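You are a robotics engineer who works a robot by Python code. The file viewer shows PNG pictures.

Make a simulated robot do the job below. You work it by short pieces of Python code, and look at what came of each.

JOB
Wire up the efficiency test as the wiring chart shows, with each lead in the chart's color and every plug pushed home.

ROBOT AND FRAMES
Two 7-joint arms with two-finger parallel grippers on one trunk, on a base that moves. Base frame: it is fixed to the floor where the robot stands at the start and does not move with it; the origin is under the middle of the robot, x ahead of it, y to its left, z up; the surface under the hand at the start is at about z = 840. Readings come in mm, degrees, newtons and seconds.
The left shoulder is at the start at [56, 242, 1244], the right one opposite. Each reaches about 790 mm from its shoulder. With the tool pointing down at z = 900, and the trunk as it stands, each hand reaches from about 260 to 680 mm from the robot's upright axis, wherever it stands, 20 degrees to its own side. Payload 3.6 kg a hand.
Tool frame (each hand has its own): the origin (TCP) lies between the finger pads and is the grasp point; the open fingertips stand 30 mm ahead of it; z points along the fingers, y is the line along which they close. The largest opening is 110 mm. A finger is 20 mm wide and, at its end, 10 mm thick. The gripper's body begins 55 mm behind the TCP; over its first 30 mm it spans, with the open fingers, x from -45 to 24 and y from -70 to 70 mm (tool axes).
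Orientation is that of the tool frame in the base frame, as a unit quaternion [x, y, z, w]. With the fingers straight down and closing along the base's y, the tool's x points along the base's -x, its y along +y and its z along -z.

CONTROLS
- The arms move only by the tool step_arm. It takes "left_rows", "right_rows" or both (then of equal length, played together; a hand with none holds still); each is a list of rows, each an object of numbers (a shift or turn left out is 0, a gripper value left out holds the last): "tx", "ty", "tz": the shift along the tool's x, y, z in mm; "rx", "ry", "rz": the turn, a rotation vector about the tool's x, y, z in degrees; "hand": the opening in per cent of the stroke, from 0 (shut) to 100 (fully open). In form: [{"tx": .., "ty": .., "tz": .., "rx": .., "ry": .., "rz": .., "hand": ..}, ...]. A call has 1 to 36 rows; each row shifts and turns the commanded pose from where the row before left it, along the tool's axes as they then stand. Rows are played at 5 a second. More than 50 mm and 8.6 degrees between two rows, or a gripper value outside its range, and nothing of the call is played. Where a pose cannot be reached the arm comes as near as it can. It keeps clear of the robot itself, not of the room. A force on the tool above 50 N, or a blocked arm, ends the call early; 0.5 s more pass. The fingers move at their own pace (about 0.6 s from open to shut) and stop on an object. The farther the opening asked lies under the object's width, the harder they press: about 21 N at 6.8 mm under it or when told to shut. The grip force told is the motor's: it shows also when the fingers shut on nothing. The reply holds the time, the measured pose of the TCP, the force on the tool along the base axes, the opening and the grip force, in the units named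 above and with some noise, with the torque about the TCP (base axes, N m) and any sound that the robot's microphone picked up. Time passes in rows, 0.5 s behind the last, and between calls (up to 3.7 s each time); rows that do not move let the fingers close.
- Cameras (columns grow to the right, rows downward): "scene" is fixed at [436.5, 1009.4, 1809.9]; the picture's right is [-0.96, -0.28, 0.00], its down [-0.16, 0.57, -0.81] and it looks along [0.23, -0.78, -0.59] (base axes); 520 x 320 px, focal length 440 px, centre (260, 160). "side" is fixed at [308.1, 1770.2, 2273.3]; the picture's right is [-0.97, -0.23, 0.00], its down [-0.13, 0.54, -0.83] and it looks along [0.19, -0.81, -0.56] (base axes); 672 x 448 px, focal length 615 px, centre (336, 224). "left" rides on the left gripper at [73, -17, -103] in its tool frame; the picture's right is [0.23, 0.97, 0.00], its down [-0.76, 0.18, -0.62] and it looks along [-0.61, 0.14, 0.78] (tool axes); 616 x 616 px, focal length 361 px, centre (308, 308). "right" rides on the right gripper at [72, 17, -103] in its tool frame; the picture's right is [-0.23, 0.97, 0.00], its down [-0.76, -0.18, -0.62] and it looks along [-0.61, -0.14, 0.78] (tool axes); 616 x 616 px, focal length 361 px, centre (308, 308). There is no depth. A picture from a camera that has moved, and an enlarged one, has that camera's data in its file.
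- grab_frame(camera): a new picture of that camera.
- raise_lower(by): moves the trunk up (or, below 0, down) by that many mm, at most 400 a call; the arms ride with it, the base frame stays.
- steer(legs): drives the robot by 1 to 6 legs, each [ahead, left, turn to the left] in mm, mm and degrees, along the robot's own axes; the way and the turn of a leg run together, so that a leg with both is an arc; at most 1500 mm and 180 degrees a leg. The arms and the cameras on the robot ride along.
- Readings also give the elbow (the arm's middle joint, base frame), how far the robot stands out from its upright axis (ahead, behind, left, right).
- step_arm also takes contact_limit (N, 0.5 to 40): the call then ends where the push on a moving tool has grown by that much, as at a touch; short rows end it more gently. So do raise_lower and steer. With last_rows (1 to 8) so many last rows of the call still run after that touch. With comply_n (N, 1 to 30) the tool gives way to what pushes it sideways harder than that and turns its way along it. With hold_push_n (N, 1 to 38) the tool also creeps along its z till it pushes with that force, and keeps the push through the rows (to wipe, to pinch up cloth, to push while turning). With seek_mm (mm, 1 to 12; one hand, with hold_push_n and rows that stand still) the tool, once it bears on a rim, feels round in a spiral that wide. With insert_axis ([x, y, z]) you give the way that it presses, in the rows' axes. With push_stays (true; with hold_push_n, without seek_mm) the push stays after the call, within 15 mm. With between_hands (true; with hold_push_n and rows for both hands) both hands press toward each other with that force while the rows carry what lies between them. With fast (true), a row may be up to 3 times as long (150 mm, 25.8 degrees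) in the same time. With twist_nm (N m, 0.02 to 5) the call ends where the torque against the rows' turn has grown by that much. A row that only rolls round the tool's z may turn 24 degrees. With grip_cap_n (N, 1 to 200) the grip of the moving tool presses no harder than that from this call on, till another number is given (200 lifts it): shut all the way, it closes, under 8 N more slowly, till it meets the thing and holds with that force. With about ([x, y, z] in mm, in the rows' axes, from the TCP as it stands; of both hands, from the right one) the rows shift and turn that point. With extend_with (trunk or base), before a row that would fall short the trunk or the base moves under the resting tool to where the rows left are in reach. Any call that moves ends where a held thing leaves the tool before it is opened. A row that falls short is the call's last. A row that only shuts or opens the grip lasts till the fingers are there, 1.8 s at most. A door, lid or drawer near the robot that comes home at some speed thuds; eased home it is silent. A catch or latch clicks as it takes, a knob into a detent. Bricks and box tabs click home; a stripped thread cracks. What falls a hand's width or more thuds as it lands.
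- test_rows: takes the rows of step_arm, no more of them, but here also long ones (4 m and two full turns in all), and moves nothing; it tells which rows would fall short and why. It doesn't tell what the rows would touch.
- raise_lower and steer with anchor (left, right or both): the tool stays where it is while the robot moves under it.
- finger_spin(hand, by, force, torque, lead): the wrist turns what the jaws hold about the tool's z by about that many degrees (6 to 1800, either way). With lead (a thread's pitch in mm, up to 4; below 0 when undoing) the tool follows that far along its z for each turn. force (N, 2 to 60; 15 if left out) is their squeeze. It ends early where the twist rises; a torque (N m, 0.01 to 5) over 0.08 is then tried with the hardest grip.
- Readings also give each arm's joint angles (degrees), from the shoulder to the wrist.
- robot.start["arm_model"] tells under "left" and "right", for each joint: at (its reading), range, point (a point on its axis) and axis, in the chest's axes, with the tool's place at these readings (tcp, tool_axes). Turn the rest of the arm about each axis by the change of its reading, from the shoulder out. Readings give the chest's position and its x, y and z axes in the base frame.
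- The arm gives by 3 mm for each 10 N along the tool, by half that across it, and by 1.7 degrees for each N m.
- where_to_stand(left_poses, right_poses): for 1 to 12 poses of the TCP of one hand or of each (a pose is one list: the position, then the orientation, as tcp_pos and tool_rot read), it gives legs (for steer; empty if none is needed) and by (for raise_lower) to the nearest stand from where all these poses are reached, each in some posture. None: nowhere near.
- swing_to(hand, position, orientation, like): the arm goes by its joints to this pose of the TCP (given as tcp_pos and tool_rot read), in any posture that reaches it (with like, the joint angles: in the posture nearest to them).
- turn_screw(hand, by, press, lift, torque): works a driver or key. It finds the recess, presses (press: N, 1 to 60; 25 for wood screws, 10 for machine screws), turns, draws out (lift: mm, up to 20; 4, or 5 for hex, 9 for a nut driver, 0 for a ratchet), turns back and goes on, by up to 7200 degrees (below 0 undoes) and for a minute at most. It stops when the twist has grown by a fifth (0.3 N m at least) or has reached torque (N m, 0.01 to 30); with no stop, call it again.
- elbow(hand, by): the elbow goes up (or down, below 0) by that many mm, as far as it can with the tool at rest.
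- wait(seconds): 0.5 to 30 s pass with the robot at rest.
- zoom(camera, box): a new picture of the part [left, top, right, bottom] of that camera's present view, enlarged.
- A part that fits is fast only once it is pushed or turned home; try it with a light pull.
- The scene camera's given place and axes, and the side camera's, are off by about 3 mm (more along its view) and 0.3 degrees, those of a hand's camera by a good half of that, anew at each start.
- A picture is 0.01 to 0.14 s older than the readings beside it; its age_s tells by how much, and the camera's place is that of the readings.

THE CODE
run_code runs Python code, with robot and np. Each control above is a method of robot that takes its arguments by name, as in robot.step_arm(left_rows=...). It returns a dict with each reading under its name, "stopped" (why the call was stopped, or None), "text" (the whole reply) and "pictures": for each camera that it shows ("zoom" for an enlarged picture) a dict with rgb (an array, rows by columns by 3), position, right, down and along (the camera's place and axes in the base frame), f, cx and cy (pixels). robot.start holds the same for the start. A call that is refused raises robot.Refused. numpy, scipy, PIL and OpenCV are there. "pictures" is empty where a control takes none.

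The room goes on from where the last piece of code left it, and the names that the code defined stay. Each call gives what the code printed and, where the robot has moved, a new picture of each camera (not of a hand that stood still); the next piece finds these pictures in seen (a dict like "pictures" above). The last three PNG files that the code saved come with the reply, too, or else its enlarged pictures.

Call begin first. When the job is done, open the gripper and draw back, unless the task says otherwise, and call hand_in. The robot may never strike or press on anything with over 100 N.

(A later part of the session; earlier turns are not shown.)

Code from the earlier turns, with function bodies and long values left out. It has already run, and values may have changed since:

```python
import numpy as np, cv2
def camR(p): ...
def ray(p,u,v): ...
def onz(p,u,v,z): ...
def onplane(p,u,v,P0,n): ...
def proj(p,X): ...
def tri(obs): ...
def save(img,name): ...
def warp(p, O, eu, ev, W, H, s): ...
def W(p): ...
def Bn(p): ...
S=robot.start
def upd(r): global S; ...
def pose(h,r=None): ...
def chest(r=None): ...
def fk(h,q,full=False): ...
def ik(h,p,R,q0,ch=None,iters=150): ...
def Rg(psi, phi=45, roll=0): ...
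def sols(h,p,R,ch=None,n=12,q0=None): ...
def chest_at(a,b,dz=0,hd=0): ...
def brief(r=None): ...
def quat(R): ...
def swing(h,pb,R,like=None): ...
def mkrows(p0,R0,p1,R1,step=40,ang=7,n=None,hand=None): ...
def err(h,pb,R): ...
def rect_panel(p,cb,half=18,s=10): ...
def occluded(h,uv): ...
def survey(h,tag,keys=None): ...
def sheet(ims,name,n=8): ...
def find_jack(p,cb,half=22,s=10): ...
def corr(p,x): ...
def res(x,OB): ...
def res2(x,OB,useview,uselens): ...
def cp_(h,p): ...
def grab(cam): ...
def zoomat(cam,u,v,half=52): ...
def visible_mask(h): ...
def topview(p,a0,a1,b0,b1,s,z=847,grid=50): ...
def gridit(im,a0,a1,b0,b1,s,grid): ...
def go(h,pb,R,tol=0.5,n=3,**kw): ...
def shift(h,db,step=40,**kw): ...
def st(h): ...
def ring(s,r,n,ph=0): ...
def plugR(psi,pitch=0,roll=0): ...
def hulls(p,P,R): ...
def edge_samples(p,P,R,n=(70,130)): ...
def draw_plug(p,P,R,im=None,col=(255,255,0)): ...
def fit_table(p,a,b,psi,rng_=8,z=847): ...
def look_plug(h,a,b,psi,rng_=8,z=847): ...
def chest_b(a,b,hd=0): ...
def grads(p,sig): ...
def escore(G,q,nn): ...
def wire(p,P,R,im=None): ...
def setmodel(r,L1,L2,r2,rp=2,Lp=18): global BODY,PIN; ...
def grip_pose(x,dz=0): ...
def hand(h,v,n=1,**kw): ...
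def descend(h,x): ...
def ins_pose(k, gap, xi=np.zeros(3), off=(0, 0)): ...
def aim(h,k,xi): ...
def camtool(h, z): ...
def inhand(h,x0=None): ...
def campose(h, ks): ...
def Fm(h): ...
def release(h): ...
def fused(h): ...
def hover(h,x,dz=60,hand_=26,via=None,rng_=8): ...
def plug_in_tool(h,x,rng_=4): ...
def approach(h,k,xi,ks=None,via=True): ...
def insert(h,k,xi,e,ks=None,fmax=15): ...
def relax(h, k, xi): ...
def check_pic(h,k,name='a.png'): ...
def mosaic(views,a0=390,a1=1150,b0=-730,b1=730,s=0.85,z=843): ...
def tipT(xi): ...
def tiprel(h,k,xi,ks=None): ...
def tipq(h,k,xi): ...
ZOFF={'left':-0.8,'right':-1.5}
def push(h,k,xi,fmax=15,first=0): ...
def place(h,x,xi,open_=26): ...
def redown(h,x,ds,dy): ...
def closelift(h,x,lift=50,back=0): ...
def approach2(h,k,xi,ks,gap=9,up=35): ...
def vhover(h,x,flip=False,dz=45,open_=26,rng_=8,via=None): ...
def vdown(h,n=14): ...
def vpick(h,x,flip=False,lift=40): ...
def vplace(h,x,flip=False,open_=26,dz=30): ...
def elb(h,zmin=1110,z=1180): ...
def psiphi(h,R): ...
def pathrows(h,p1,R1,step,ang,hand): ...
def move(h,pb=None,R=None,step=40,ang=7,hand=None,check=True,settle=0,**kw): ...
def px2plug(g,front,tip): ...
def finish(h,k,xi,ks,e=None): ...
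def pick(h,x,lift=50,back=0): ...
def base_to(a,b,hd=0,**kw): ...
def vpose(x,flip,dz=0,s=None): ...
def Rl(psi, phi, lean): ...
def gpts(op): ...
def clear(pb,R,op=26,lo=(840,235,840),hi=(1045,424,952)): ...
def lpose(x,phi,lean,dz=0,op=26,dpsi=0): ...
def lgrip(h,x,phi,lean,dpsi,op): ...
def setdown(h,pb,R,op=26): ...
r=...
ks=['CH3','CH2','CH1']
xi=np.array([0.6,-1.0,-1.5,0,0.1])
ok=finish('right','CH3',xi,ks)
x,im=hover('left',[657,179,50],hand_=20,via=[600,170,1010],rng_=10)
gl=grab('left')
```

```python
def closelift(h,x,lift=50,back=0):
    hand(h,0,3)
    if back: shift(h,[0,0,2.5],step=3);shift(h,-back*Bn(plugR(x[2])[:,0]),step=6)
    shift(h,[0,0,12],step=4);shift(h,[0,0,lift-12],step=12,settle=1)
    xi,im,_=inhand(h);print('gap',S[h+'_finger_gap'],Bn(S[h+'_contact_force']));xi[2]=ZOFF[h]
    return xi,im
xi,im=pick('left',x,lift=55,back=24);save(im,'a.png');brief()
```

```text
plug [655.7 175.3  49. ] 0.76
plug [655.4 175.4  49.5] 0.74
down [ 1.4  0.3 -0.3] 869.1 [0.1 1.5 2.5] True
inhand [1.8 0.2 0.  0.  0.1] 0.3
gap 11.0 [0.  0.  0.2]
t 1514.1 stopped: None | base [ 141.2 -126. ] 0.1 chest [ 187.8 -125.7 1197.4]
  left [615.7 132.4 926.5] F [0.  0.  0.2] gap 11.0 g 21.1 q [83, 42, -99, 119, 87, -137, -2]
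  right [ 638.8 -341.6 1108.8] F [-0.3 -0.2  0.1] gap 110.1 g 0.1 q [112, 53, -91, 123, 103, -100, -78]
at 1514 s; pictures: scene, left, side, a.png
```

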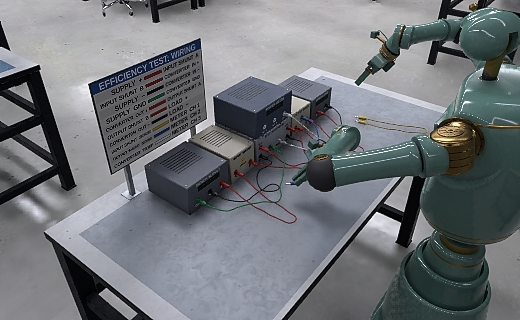

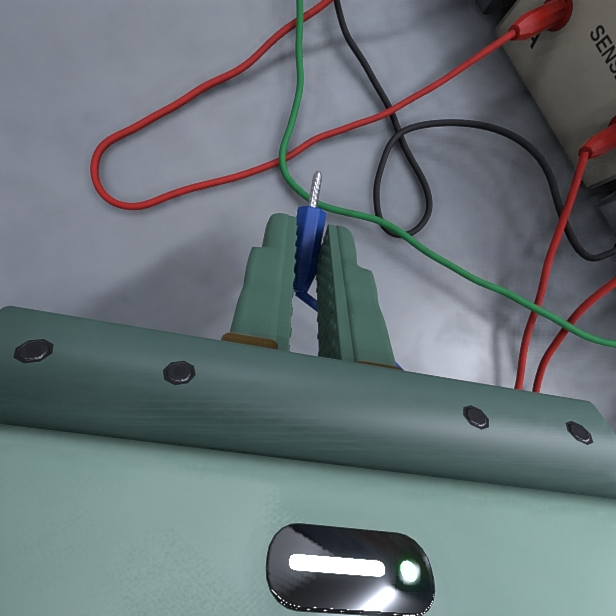

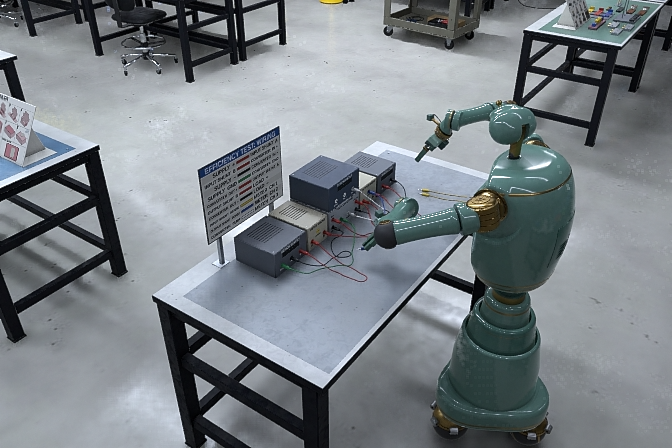

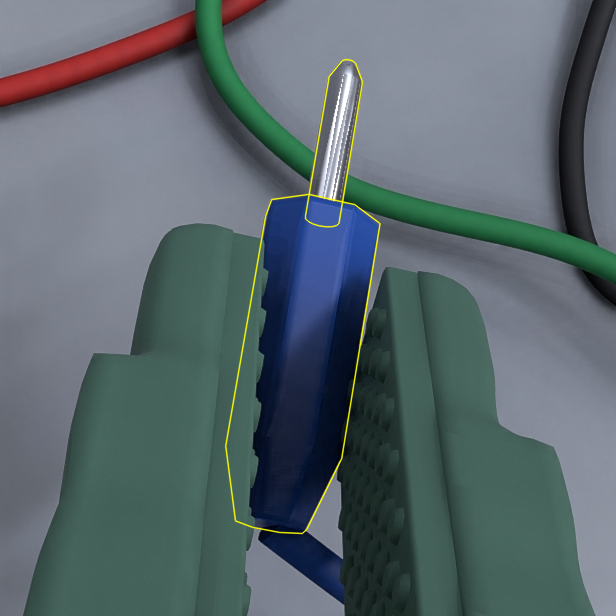

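```python
xi=np.array([1.8,0.1,-0.8,0,0.0])
r=move('left',[650,50,1000],Rg(15),step=15,ang=5,contact_limit=3.5)
if not r['stopped']: r=move('left',[715,-20,1030],Rg(0),step=12,ang=5,contact_limit=3.5,settle=2)
brief();print(Fm('left'))
ks=['CH2','CH1']
if not r['stopped']:
    e,im2=approach2('left','CH2',xi,ks,gap=14,up=10);save(im2,'a.png');brief()
```

```text
t 1523.7 stopped: None | base [ 141.2 -126. ] 0.1 chest [ 187.9 -125.7 1197.4]
  left [ 712.4  -20.3 1032.1] F [ 0.4 -0.2  0.4] gap 11.0 g 20.7 q [90, 31, -86, 109, 70, -100, -70]
  right [ 638.8 -341.6 1108.8] F [-0.6  0.2  0. ] gap 110.1 g 0.0 q [112, 53, -91, 123, 103, -100, -78]
[ 0.1 -0.2  0.2]
above [-26.4   0.3  16.2]
inhand [ 2.1  0.2 -0.8  0.   0.2] 0.28
tip [-12.8  -0.1  -1.3] F [-0.4 -0.1 -0.3]
t 1527.1 stopped: None | base [ 141.2 -126. ] 0.1 chest [ 187.9 -125.8 1197.4]
  left [ 773.6  -26.7 1002.5] F [-0.  -0.4  1.5] gap 11.0 g 20.7 q [87, 26, -85, 92, 63, -87, -82]
  right [ 638.8 -341.7 1108.8] F [ 0.  -0.9  0.2] gap 110.1 g 0.0 q [112, 53, -91, 123, 103, -100, -78]
at 1527 s; pictures: scene, left, side, a.png
```

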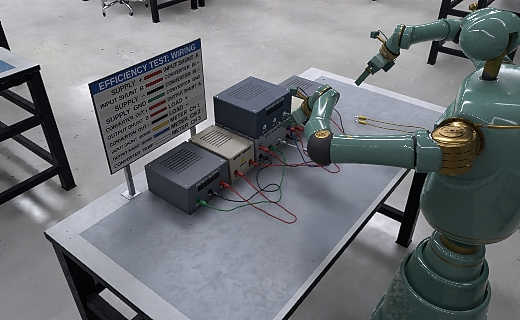

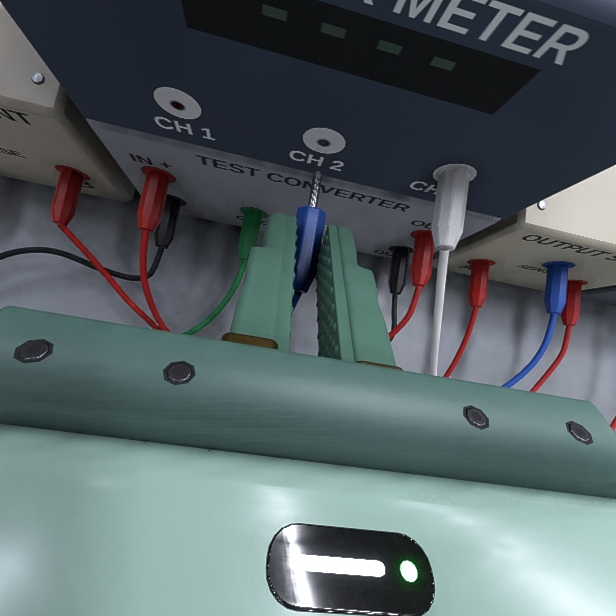

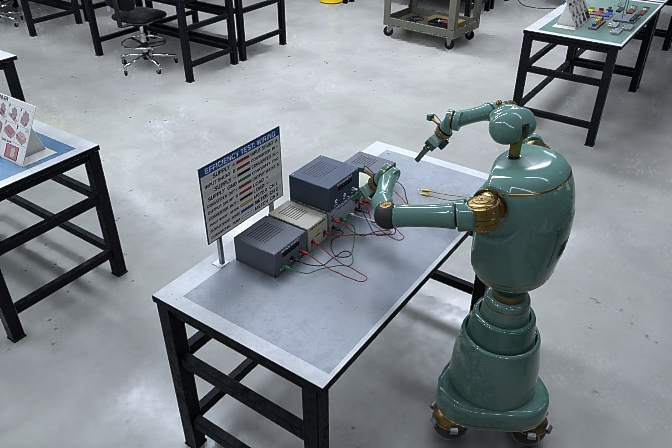

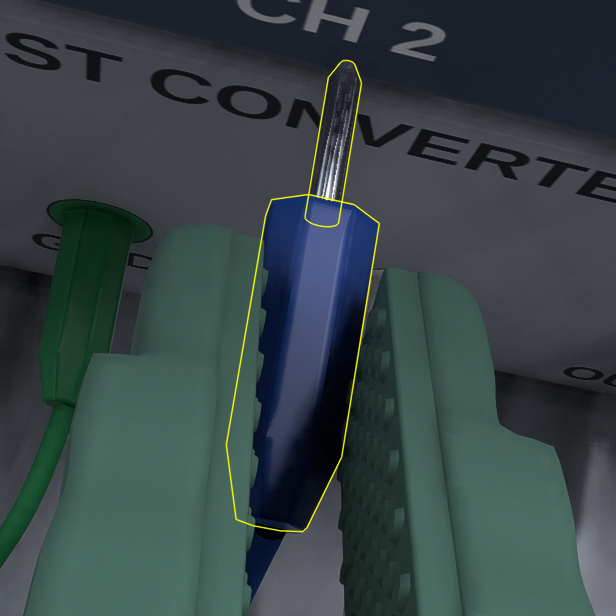

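```python
xi=np.array([2.0,0.15,-0.8,0,0.1])
ok=finish('left','CH2',xi,ks);print(ok);brief()
```

```text
tip [-5.1 -0.  -0.4]
-1.4/-0,-0,0 | -0.3/0,0,1 | 1.8/-1,-0,1 | 2.7/-2,-0,2 | 3.9/-2,1,3 | 6.3/-3,-0,3 | 7.7/-2,-0,3 | 9.0/-3,1,1 | 10.4/-5,-1,3 | 12.0/-7,-1,1 | 12.3/-9,1,2 | 12.8/-11,0,2 | 16.5/-8,1,3 snap| 17.4/-8,1,1 | STOPPED stopped in row 5 (left hand): the force on the tool changed by as much as was asked; the c
17.1/-14,1,2 | 16.9/-6,1,2 | 17.4/-11,3,4 | 16.7/-15,1,2 | 
snap True depth 16.7
camera depth [18.1 -0.1 -0.1]
pull [ 1.9  0.1 -0.3] [17.1  0.3 -0.8]
rest [-3.2 -0.3  1.5] [17.1  0.3 -0.7]
True
t 1560.8 stopped: None | base [ 141.2 -126. ] 0.1 chest [ 188.4 -126.3 1198.6]
  left [ 753.8  -26.7 1071.8] F [-0.7 -0.1  1.2] gap 26.0 g 0.1 q [94, 28, -82, 98, 75, -97, -79]
  right [ 638.7 -341.7 1108.6] F [-0.7  0.2 -0.9] gap 110.1 g 0.0 q [112, 53, -91, 123, 103, -100, -78]
at 1561 s; pictures: scene, left, side, a.png
```

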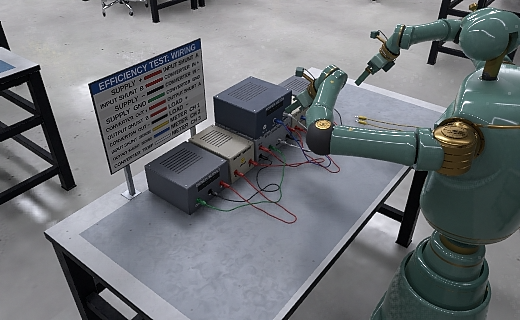

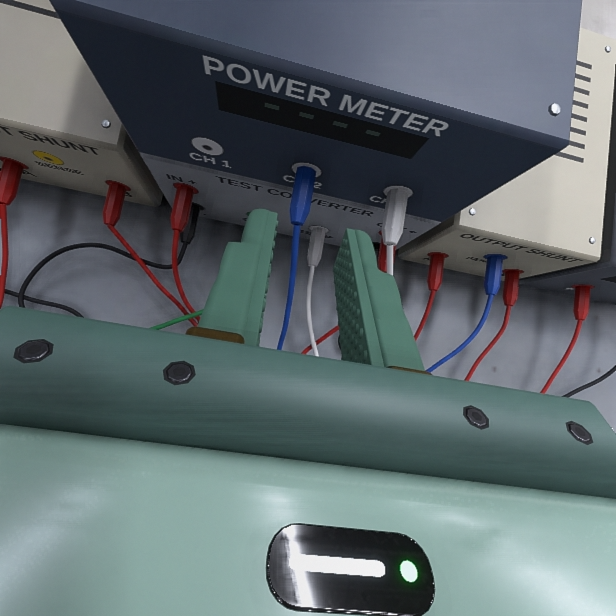

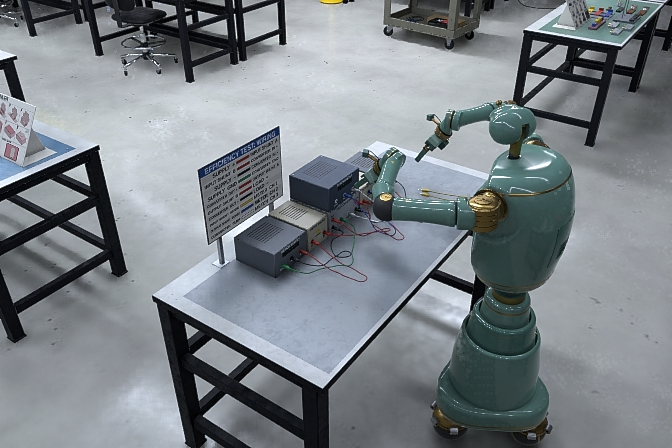

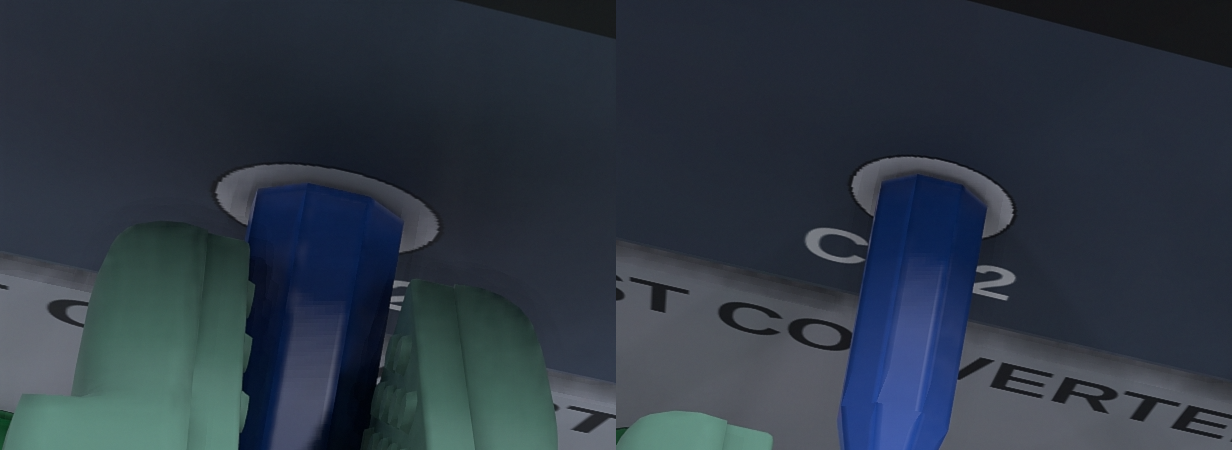

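```python
move('left',[690,-27,1120],Rg(0,47));move('left',[610,-27,1120],Rg(0,52))
move('right',[600,-480,1120],Rg(0,55))
base_to(140,-325)
gl=grab('left');gr=grab('right');brief()
save(mosaic([('left',gl),('right',gr)],390,880,-720,100,1.3),'b.png')
```

```text
base [ 137.6 -321. ] None
t 1566.1 stopped: None | base [ 137.6 -321. ] 0.1 chest [ 187.1 -324.3 1198.6]
  left [ 609.2 -226.7 1118.9] F [ 0.3 -0.2 -0.4] gap 26.0 g 0.0 q [108, 33, -85, 125, 103, -116, -51]
  right [ 598.2 -675.9 1121.2] F [1.1 0.3 0.5] gap 110.1 g 0.1 q [109, 81, -85, 128, 104, -94, -103]
at 1566 s; pictures: scene, right, left, side, b.png
```

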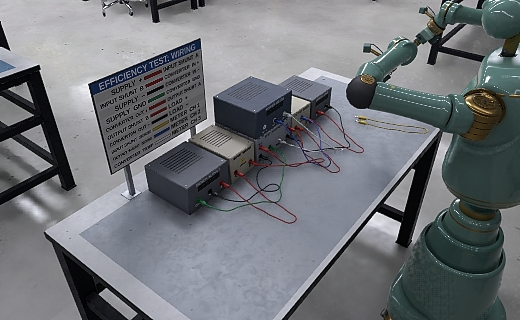

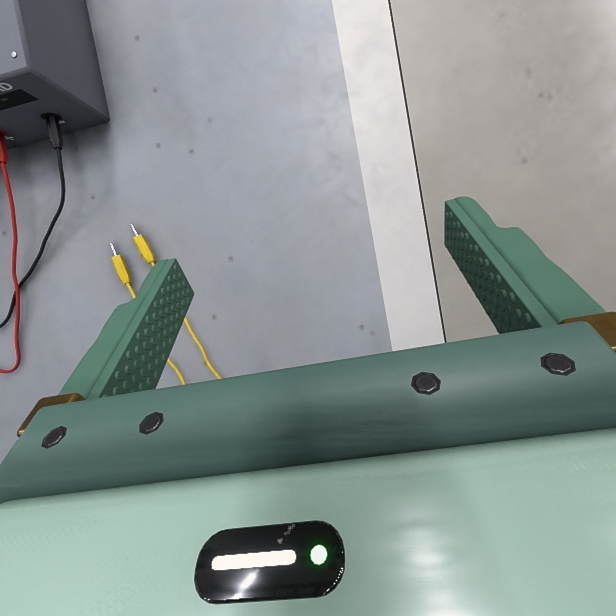

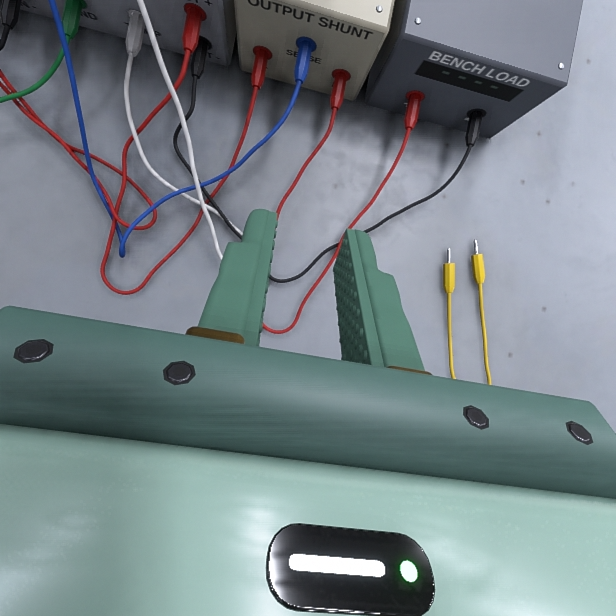

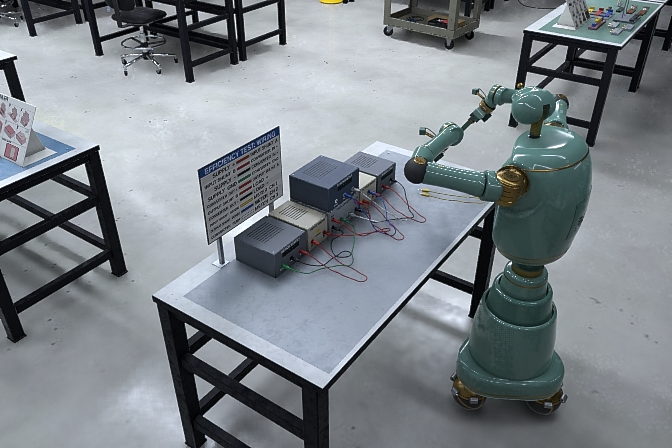

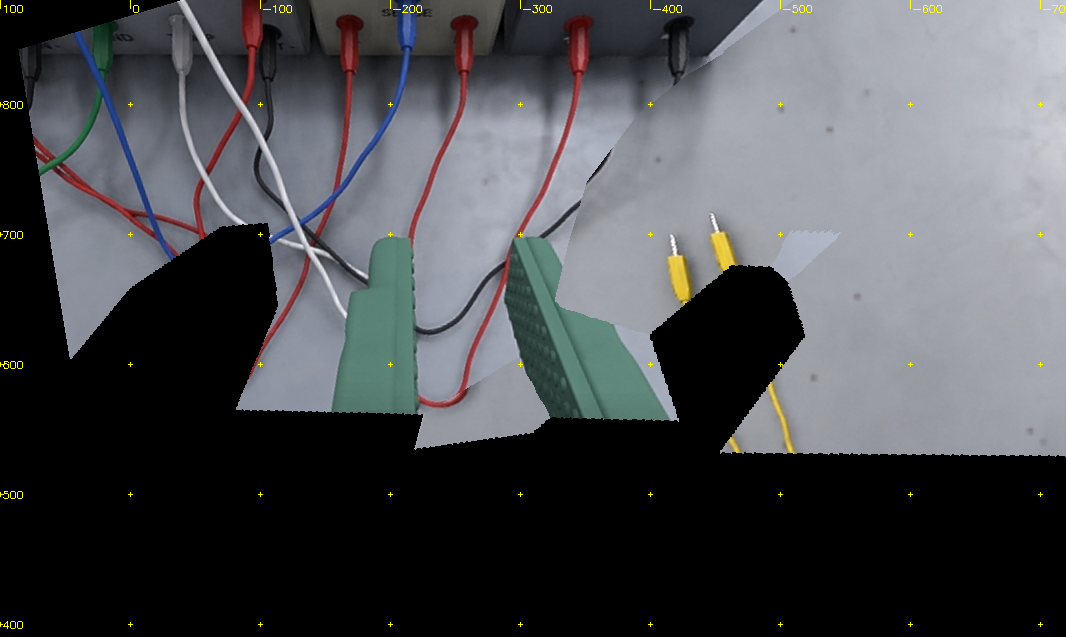

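```python
x,im=hover('left',[683,-420,10],hand_=21,via=[650,-410,1020]);save(im,'a.png');brief()
```

```text
plug [ 681.9 -419.    15.4] 0.6
elbow [ 500.5 -169.5 1137.8] [  87.  -11. -104.   79.   73. -108.  -37.]
t 1568.9 stopped: None | base [ 137.5 -320.5] 0.1 chest [ 185.2 -324.  1199.2]
  left [ 648.9 -427.2  927.6] F [ 1.6  0.6 -0.4] gap 23.1 g 0.0 q [87, -11, -104, 79, 73, -108, -37]
  right [ 598.6 -674.5 1121.8] F [0.2 0.7 0. ] gap 110.1 g 0.0 q [109, 81, -85, 128, 103, -94, -103]
at 1569 s; pictures: scene, left, side, a.png
```

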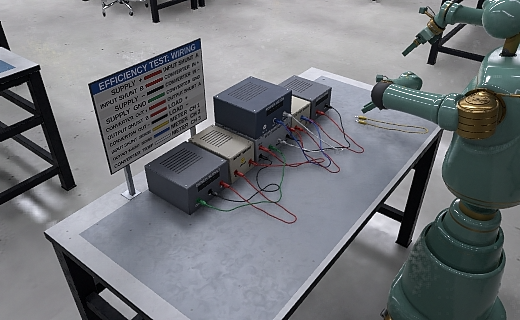

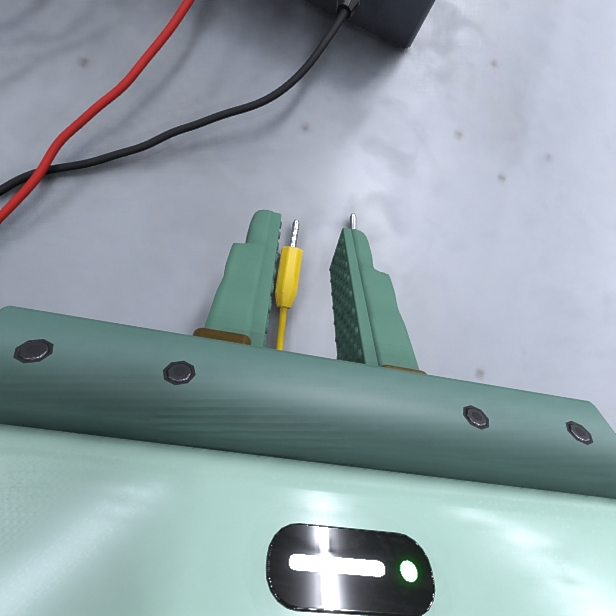

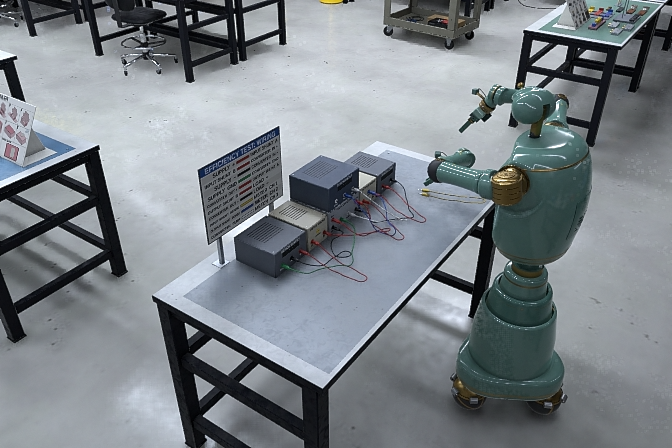

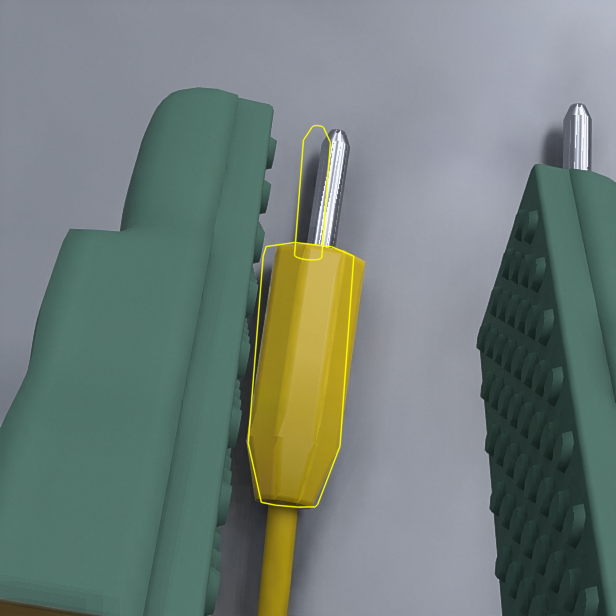

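```python
xL,im=pick('left',np.array([682.1,-420.5,11.6]),lift=60);save(im,'a.png');brief()
```

```text
plug [ 681.7 -419.7   11.4] 0.83
plug [ 681.1 -420.4   11.5] 0.82
down [-0.3 -0.3  1.2] 868.3 [-2.1  0.8  3.1] True
inhand [-0.9 -0.4  0.   0.  -1.8] 0.23
gap 11.1 [ 0.7  0.3 -0.4]
t 1578.0 stopped: None | base [ 137.5 -320.5] 0.1 chest [ 185.5 -324.1 1199.1]
  left [ 650.7 -427.4  927.6] F [ 0.7  0.3 -0.4] gap 11.1 g 20.8 q [86, -12, -103, 77, 73, -110, -36]
  right [ 598.7 -674.7 1121.5] F [ 0.1  0.4 -0.1] gap 110.1 g 0.1 q [109, 81, -85, 128, 103, -94, -103]
at 1578 s; pictures: scene, left, side, a.png
```

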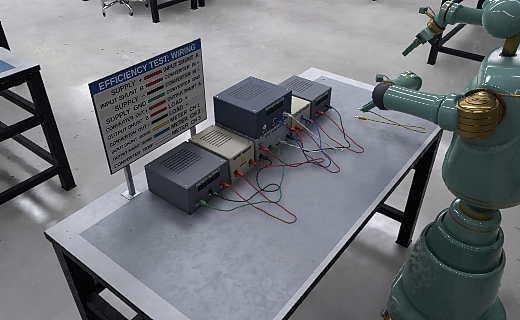

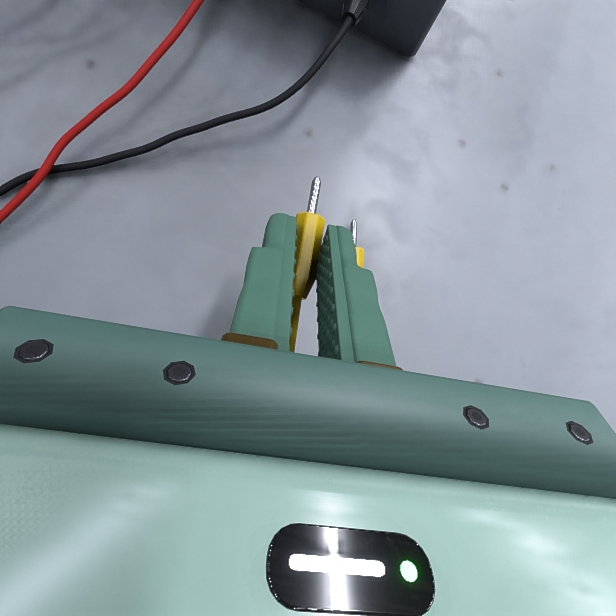

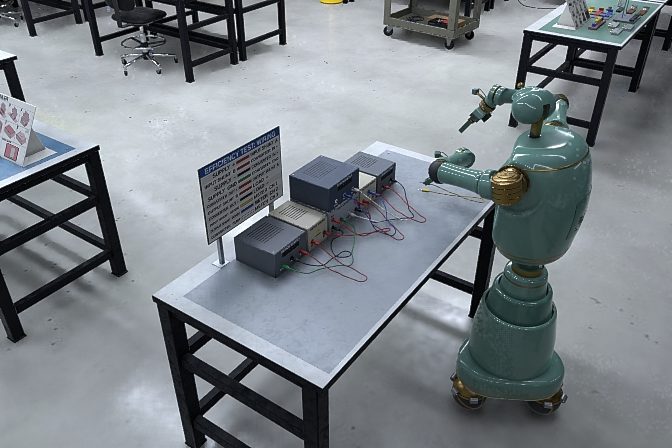

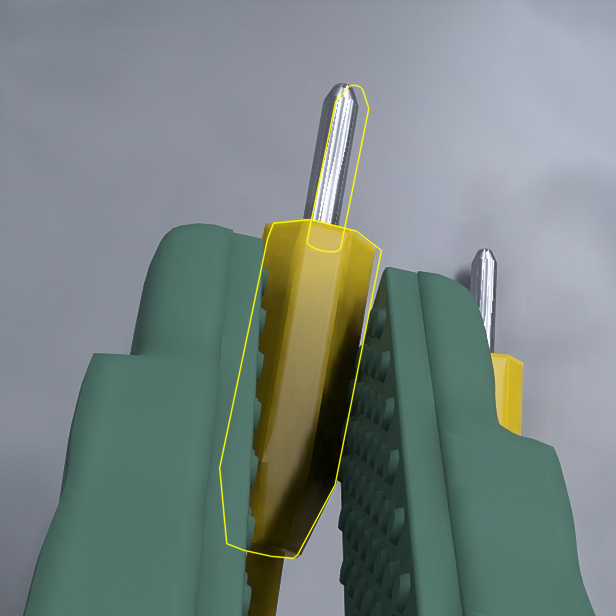

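```python
xL=np.array([-0.8,0.2,-0.8,0,0.2])
r=move('left',[600,-215,1020],Rg(10),step=15,ang=5,contact_limit=4,settle=1)
move('right',[640,-490,1020],Rg(10,52),hand=40,settle=1)
gr=grab('right');brief();save(mosaic([('right',gr)],450,800,-650,-300,2.4),'b.png')
```

```text
t 1589.8 stopped: None | base [ 137.6 -320.6] 0.1 chest [ 184.9 -324.3 1199.6]
  left [ 602.  -214.4 1019.6] F [-0.2  1.2 -0.1] gap 11.1 g 21.0 q [100, 29, -102, 130, 84, -120, -28]
  right [ 639.1 -487.2 1019.1] F [ 0.9  0.5 -0.1] gap 44.1 g 0.1 q [95, 49, -92, 126, 75, -88, -81]
at 1590 s; pictures: scene, right, left, side, b.png
```

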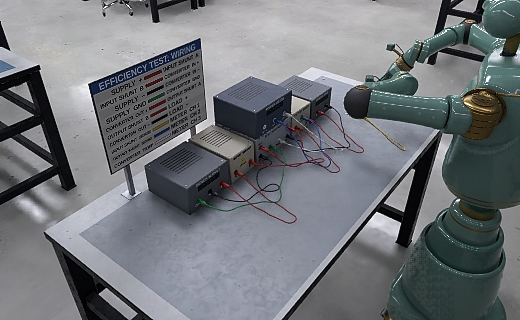

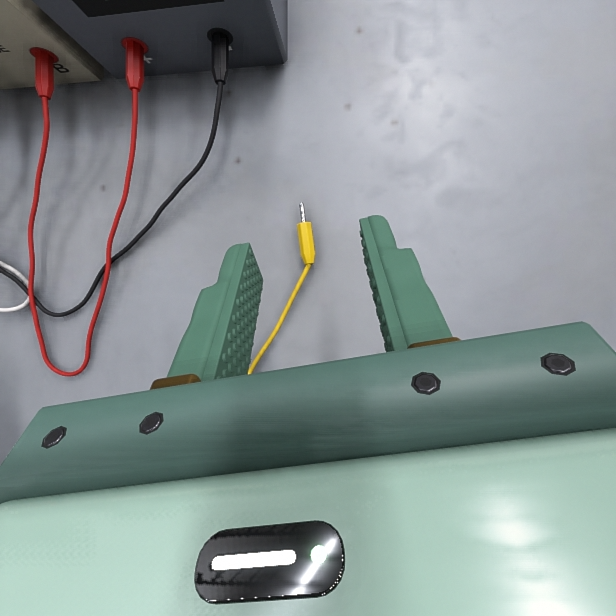

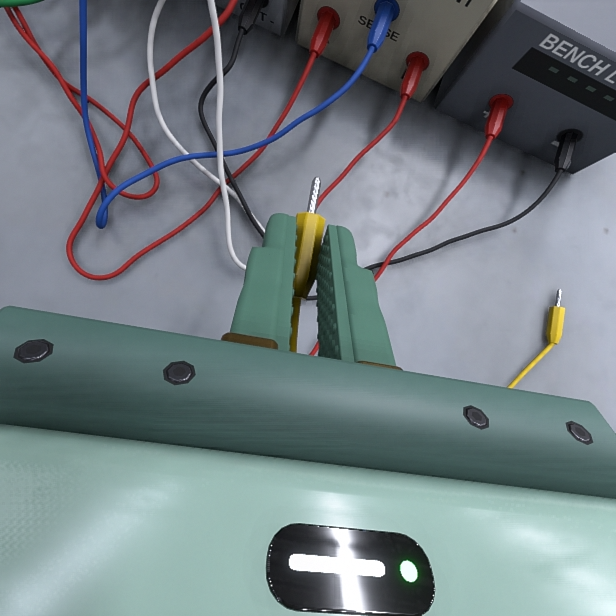

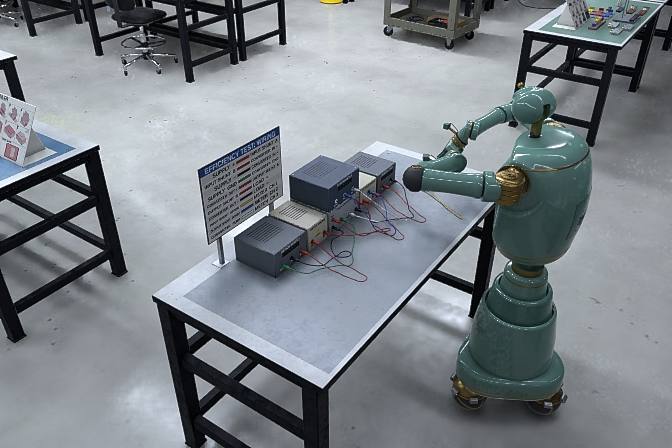

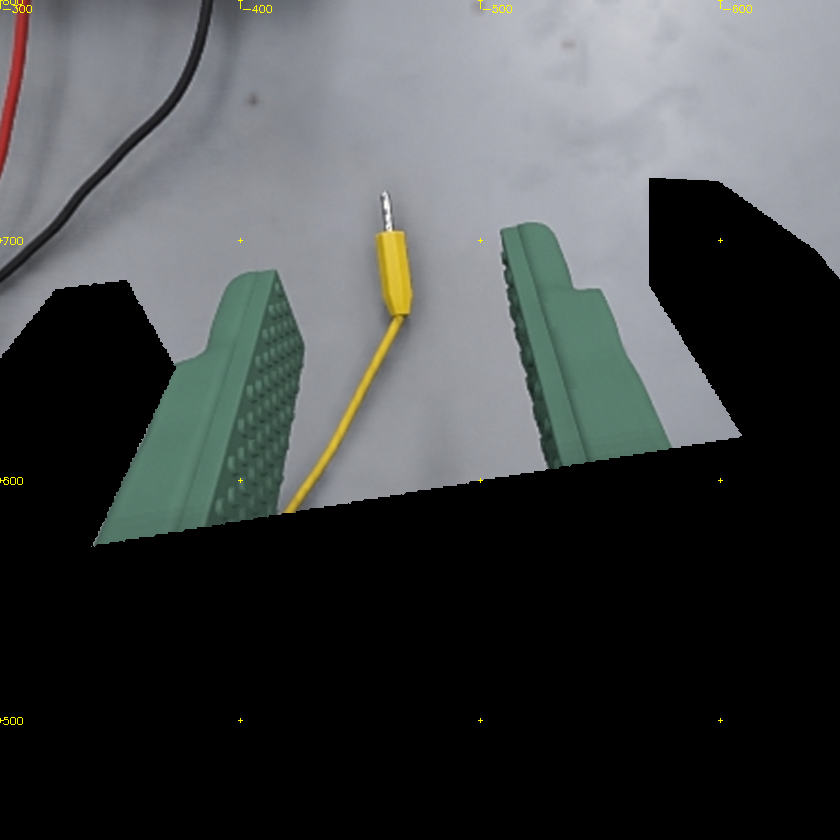

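```python
x=px2plug(gr,(304.5,223),(301.5,202));print(x)
x,im=hover('right',[x[0],x[1],7],hand_=26);save(im,'a.png');brief()
```

```text
[ 702.4 -463.2    8. ]
plug [ 701.5 -461.6    8.3] 0.84
elbow [ 445.4 -753.9 1122.7] [ 81.  43. -96. 117.  49. -82. -74.]
t 1591.0 stopped: None | base [ 137.5 -320.5] 0.1 chest [ 185.1 -323.9 1199.5]
  left [ 602.2 -214.  1019.5] F [-0.2  0.8  0.2] gap 11.1 g 20.9 q [100, 29, -102, 130, 84, -120, -28]
  right [ 668.1 -469.8  929.5] F [-0.1  0.1  0.8] gap 29.1 g 0.1 q [81, 43, -96, 117, 49, -82, -74]
at 1591 s; pictures: scene, right, side, a.png
```

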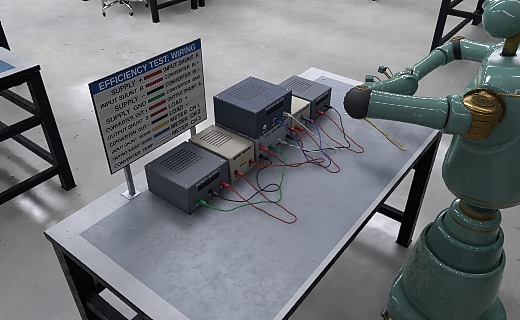

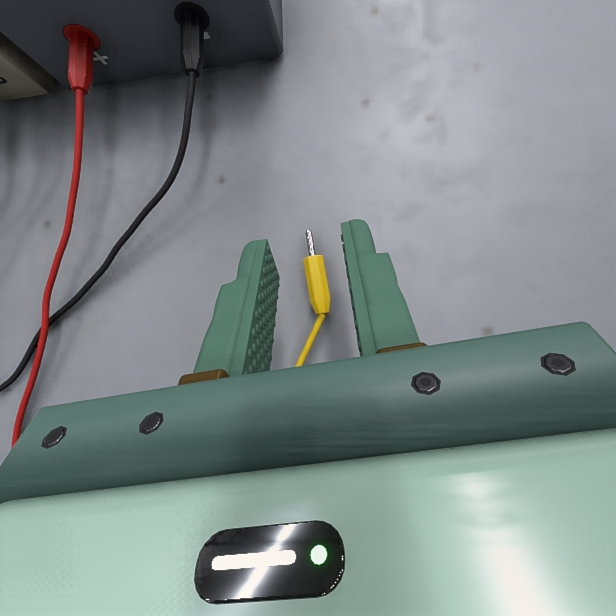

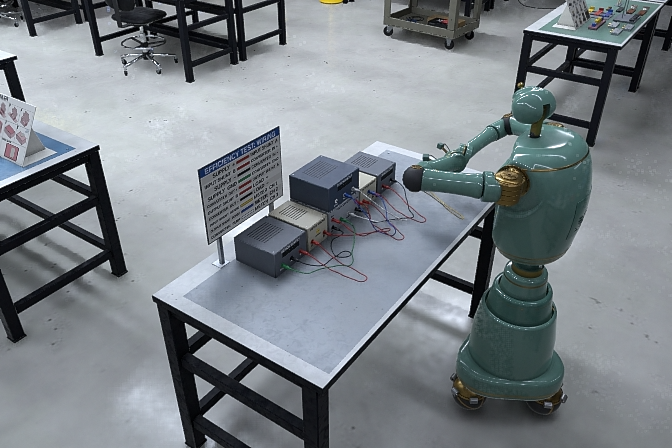

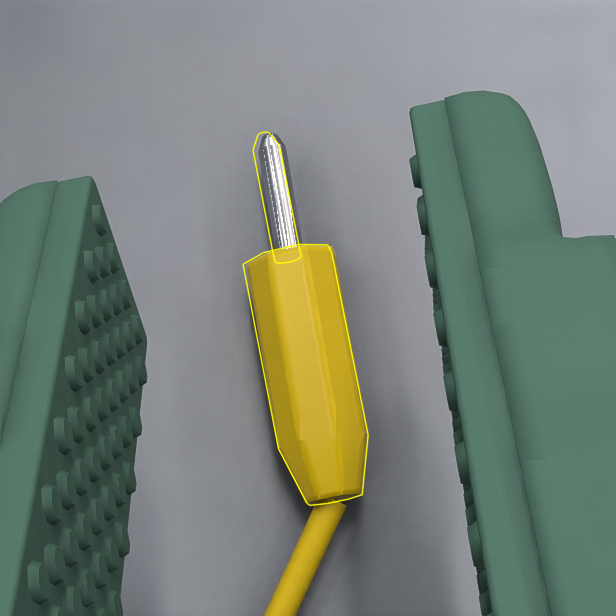

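```python
xR,im=pick('right',x,lift=60);save(im,'a.png')
r=move('right',[640,-480,1050],Rg(0),step=15,contact_limit=4)
r=move('left',[630,-160,1130],Rg(0),step=15,contact_limit=4)
r=move('right',[630,-490,1130],Rg(0),step=15,contact_limit=4,settle=2)
brief()
```

```text
plug [ 700.5 -462.9    8.2] 0.82
plug [ 700.6 -461.7    8.2] 0.82
down [-0.9  0.7  0.1] 868.6 [ 0.1 -1.4  2. ] True
inhand [ 0.7 -1.3  0.   0.  -0.7] 0.28
gap 11.1 [ 0.3  0.3 -0.4]
t 1615.1 stopped: None | base [ 137.5 -320.5] 0.1 chest [ 185.4 -323.8 1199.5]
  left [ 629.5 -159.5 1129.9] F [ 0.8 -0.8  0.3] gap 11.1 g 21.0 q [108, 46, -87, 130, 92, -107, -62]
  right [ 630.6 -490.8 1128.8] F [-0.1 -0.4 -0.8] gap 11.1 g 21.3 q [105, 47, -84, 130, 92, -109, -63]
at 1615 s; pictures: scene, right, left, side, a.png
```

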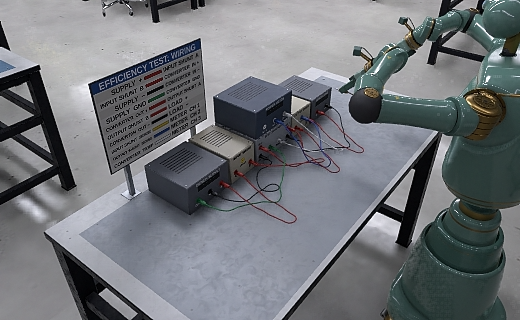

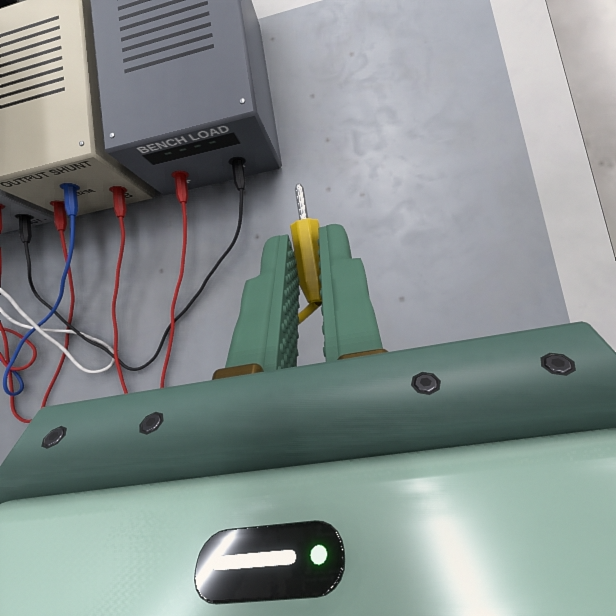

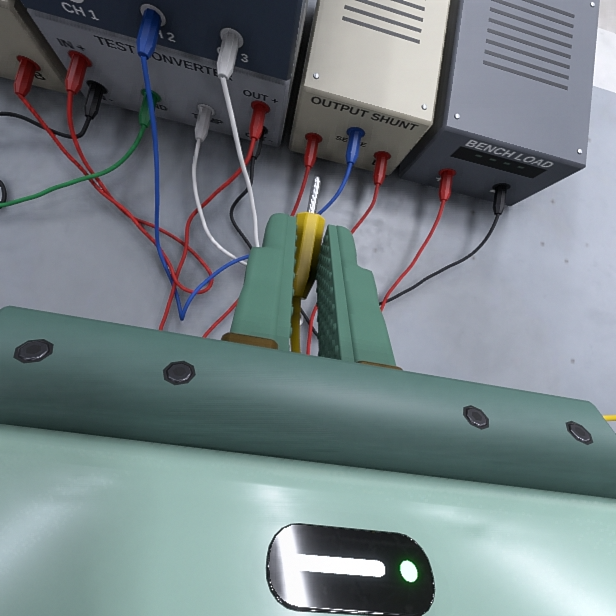

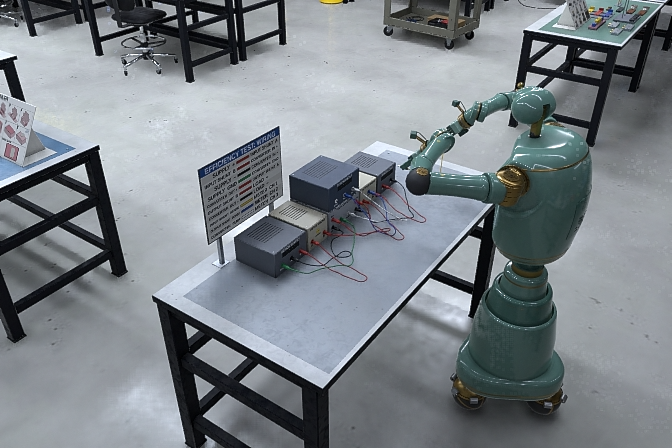

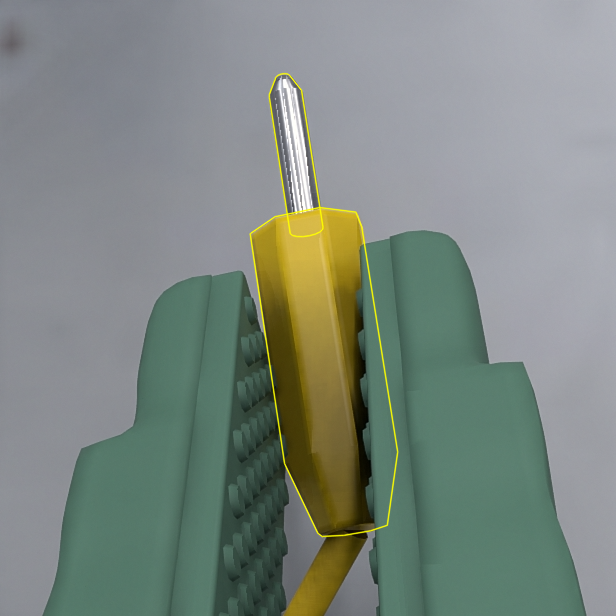

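```python
xR=np.array([0.9,-1.2,-1.5,0,-0.6])
base_to(140,90)
r=move('left',[725,165,1000],Rg(0),step=15,contact_limit=4,settle=2)
brief();print(Fm('left'))
```

```text
base [139.8  93.8] None
t 1626.1 stopped: None | base [139.8  93.5] 0.3 chest [ 188.6   93.3 1199.8]
  left [ 725.3  164.7 1002.3] F [-0.7 -0.4 -1.3] gap 11.1 g 21.4 q [91, 24, -93, 102, 66, -93, -68]
  right [ 632.7  -74.6 1128.6] F [ 0.1 -0.1  0.8] gap 11.1 g 21.1 q [105, 47, -84, 130, 91, -109, -63]
[ 0.1 -0.2 -0.1]
at 1626 s; pictures: scene, right, left, side
```

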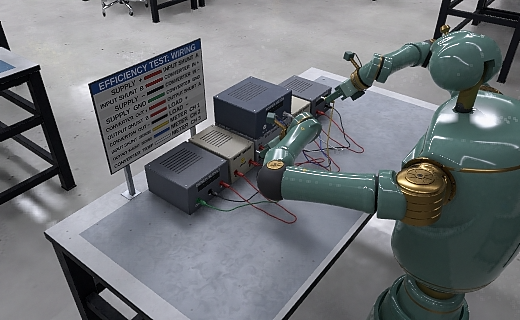

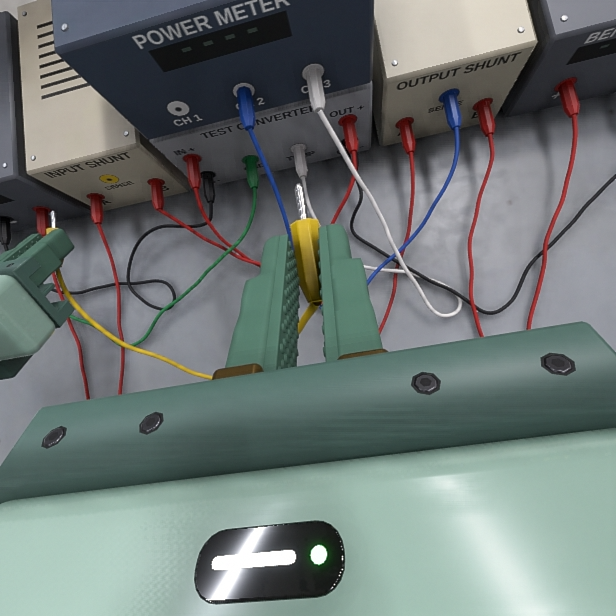

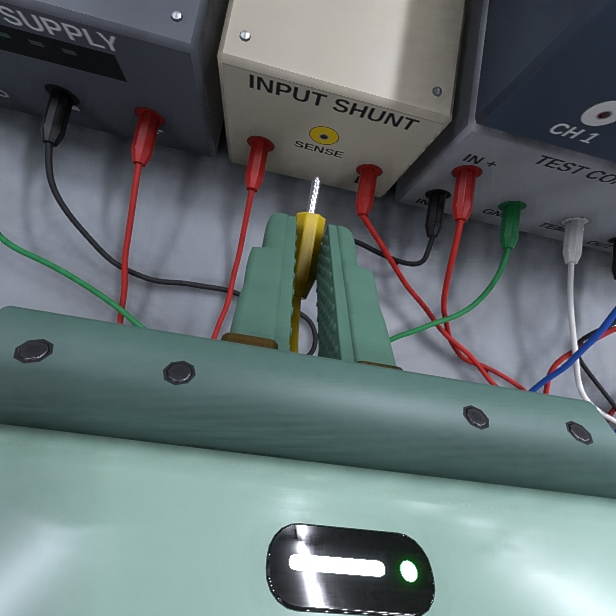

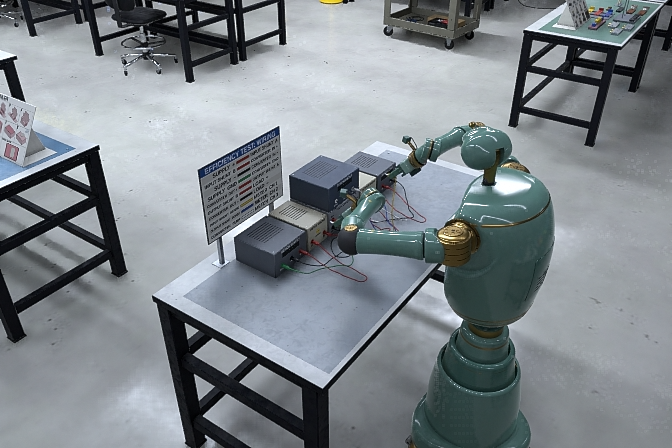

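```python
ks=['IS','IS']
e,im2=approach2('left','IS',xL,ks,gap=14,up=22);save(im2,'a.png');brief()
```

```text
above [-25.8   2.3  25.3]
inhand [-0.7  0.4 -0.8  0.   1.3] 0.23
tip [-14.2  -1.4   0.1] F [ 0.  -0.2 -0.5]
t 1630.3 stopped: None | base [139.8  93.5] 0.3 chest [ 188.6   93.3 1199.8]
  left [775.2 157.5 930.7] F [-0.2  0.3  0.1] gap 11.1 g 20.7 q [84, 18, -95, 84, 55, -78, -77]
  right [ 632.7  -74.6 1128.5] F [-0.2 -1.1 -0.1] gap 11.1 g 20.6 q [105, 47, -84, 130, 91, -109, -63]
at 1630 s; pictures: scene, left, side, a.png
```

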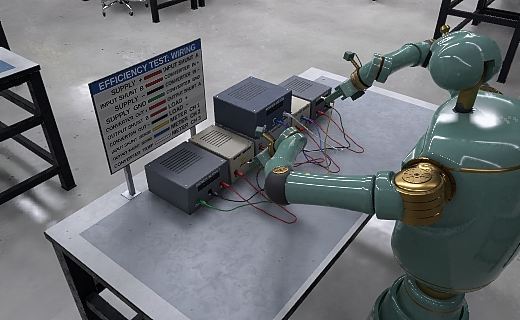

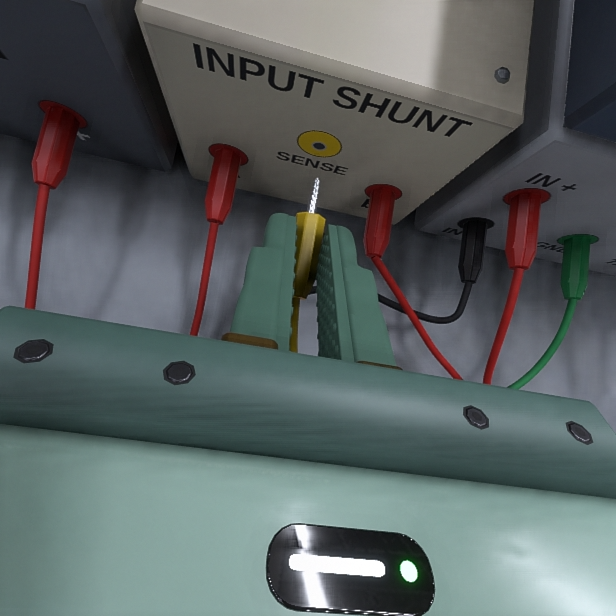

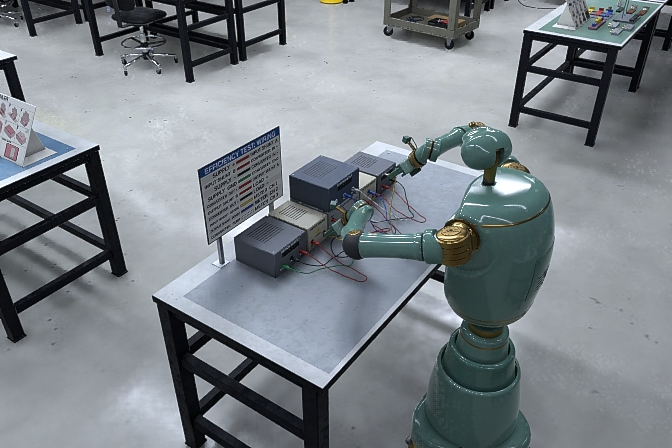

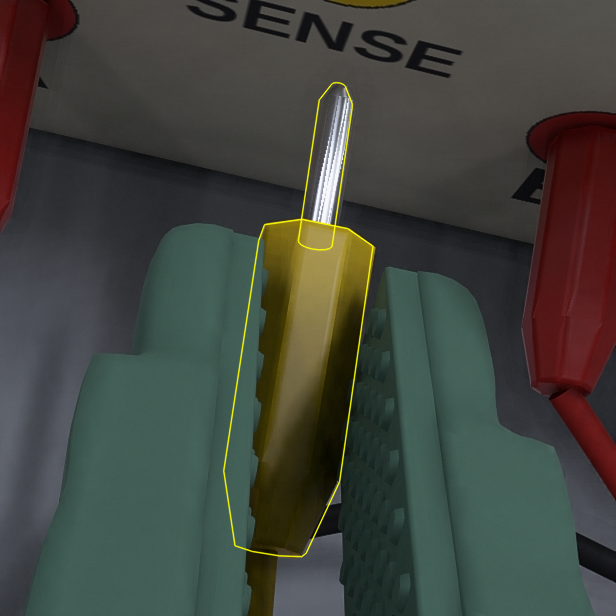

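```python
xL=np.array([-0.7,0.3,-0.8,0,0.3])
ok=finish('left','IS',xL,ks);print(ok);brief()
```

```text
tip [-5.2 -0.5  1.3]
tip [-4.1 -0.5 -1.2]
tip [-4.8 -0.1  0.2]
-0.2/-0,-0,0 | 0.8/0,-0,-0 | 3.6/-1,0,1 | 4.9/-3,1,-0 | 5.5/-3,1,1 | 7.3/-3,1,2 | 8.9/-3,1,2 | 9.7/-3,1,1 | 11.3/-4,2,2 | 12.1/-6,3,1 | 12.4/-9,1,1 | 15.4/-8,2,3 | 17.2/-8,3,3 snap| 18.2/-11,2,1 | 17.9/-15,3,1 | 
snap True depth 17.9
no IS 0.31
camera depth [17.9  0.   1.2]
pull [ 2.  -1.4 -0.9] [18.  -0.3  1.3]
rest [-1.1 -0.2  1.7] [17.9 -0.2  1.3]
True
t 1662.4 stopped: None | base [139.8  93.5] 0.3 chest [ 188.9   92.  1199.7]
  left [ 759.9  159.9 1000.2] F [-0.5  1.4  0.5] gap 26.0 g 0.1 q [91, 21, -93, 92, 65, -87, -75]
  right [ 632.5  -73.8 1128.5] F [ 0.3  0.3 -0.6] gap 11.1 g 20.6 q [105, 47, -84, 130, 91, -109, -63]
at 1662 s; pictures: scene, left, side, a.png
```

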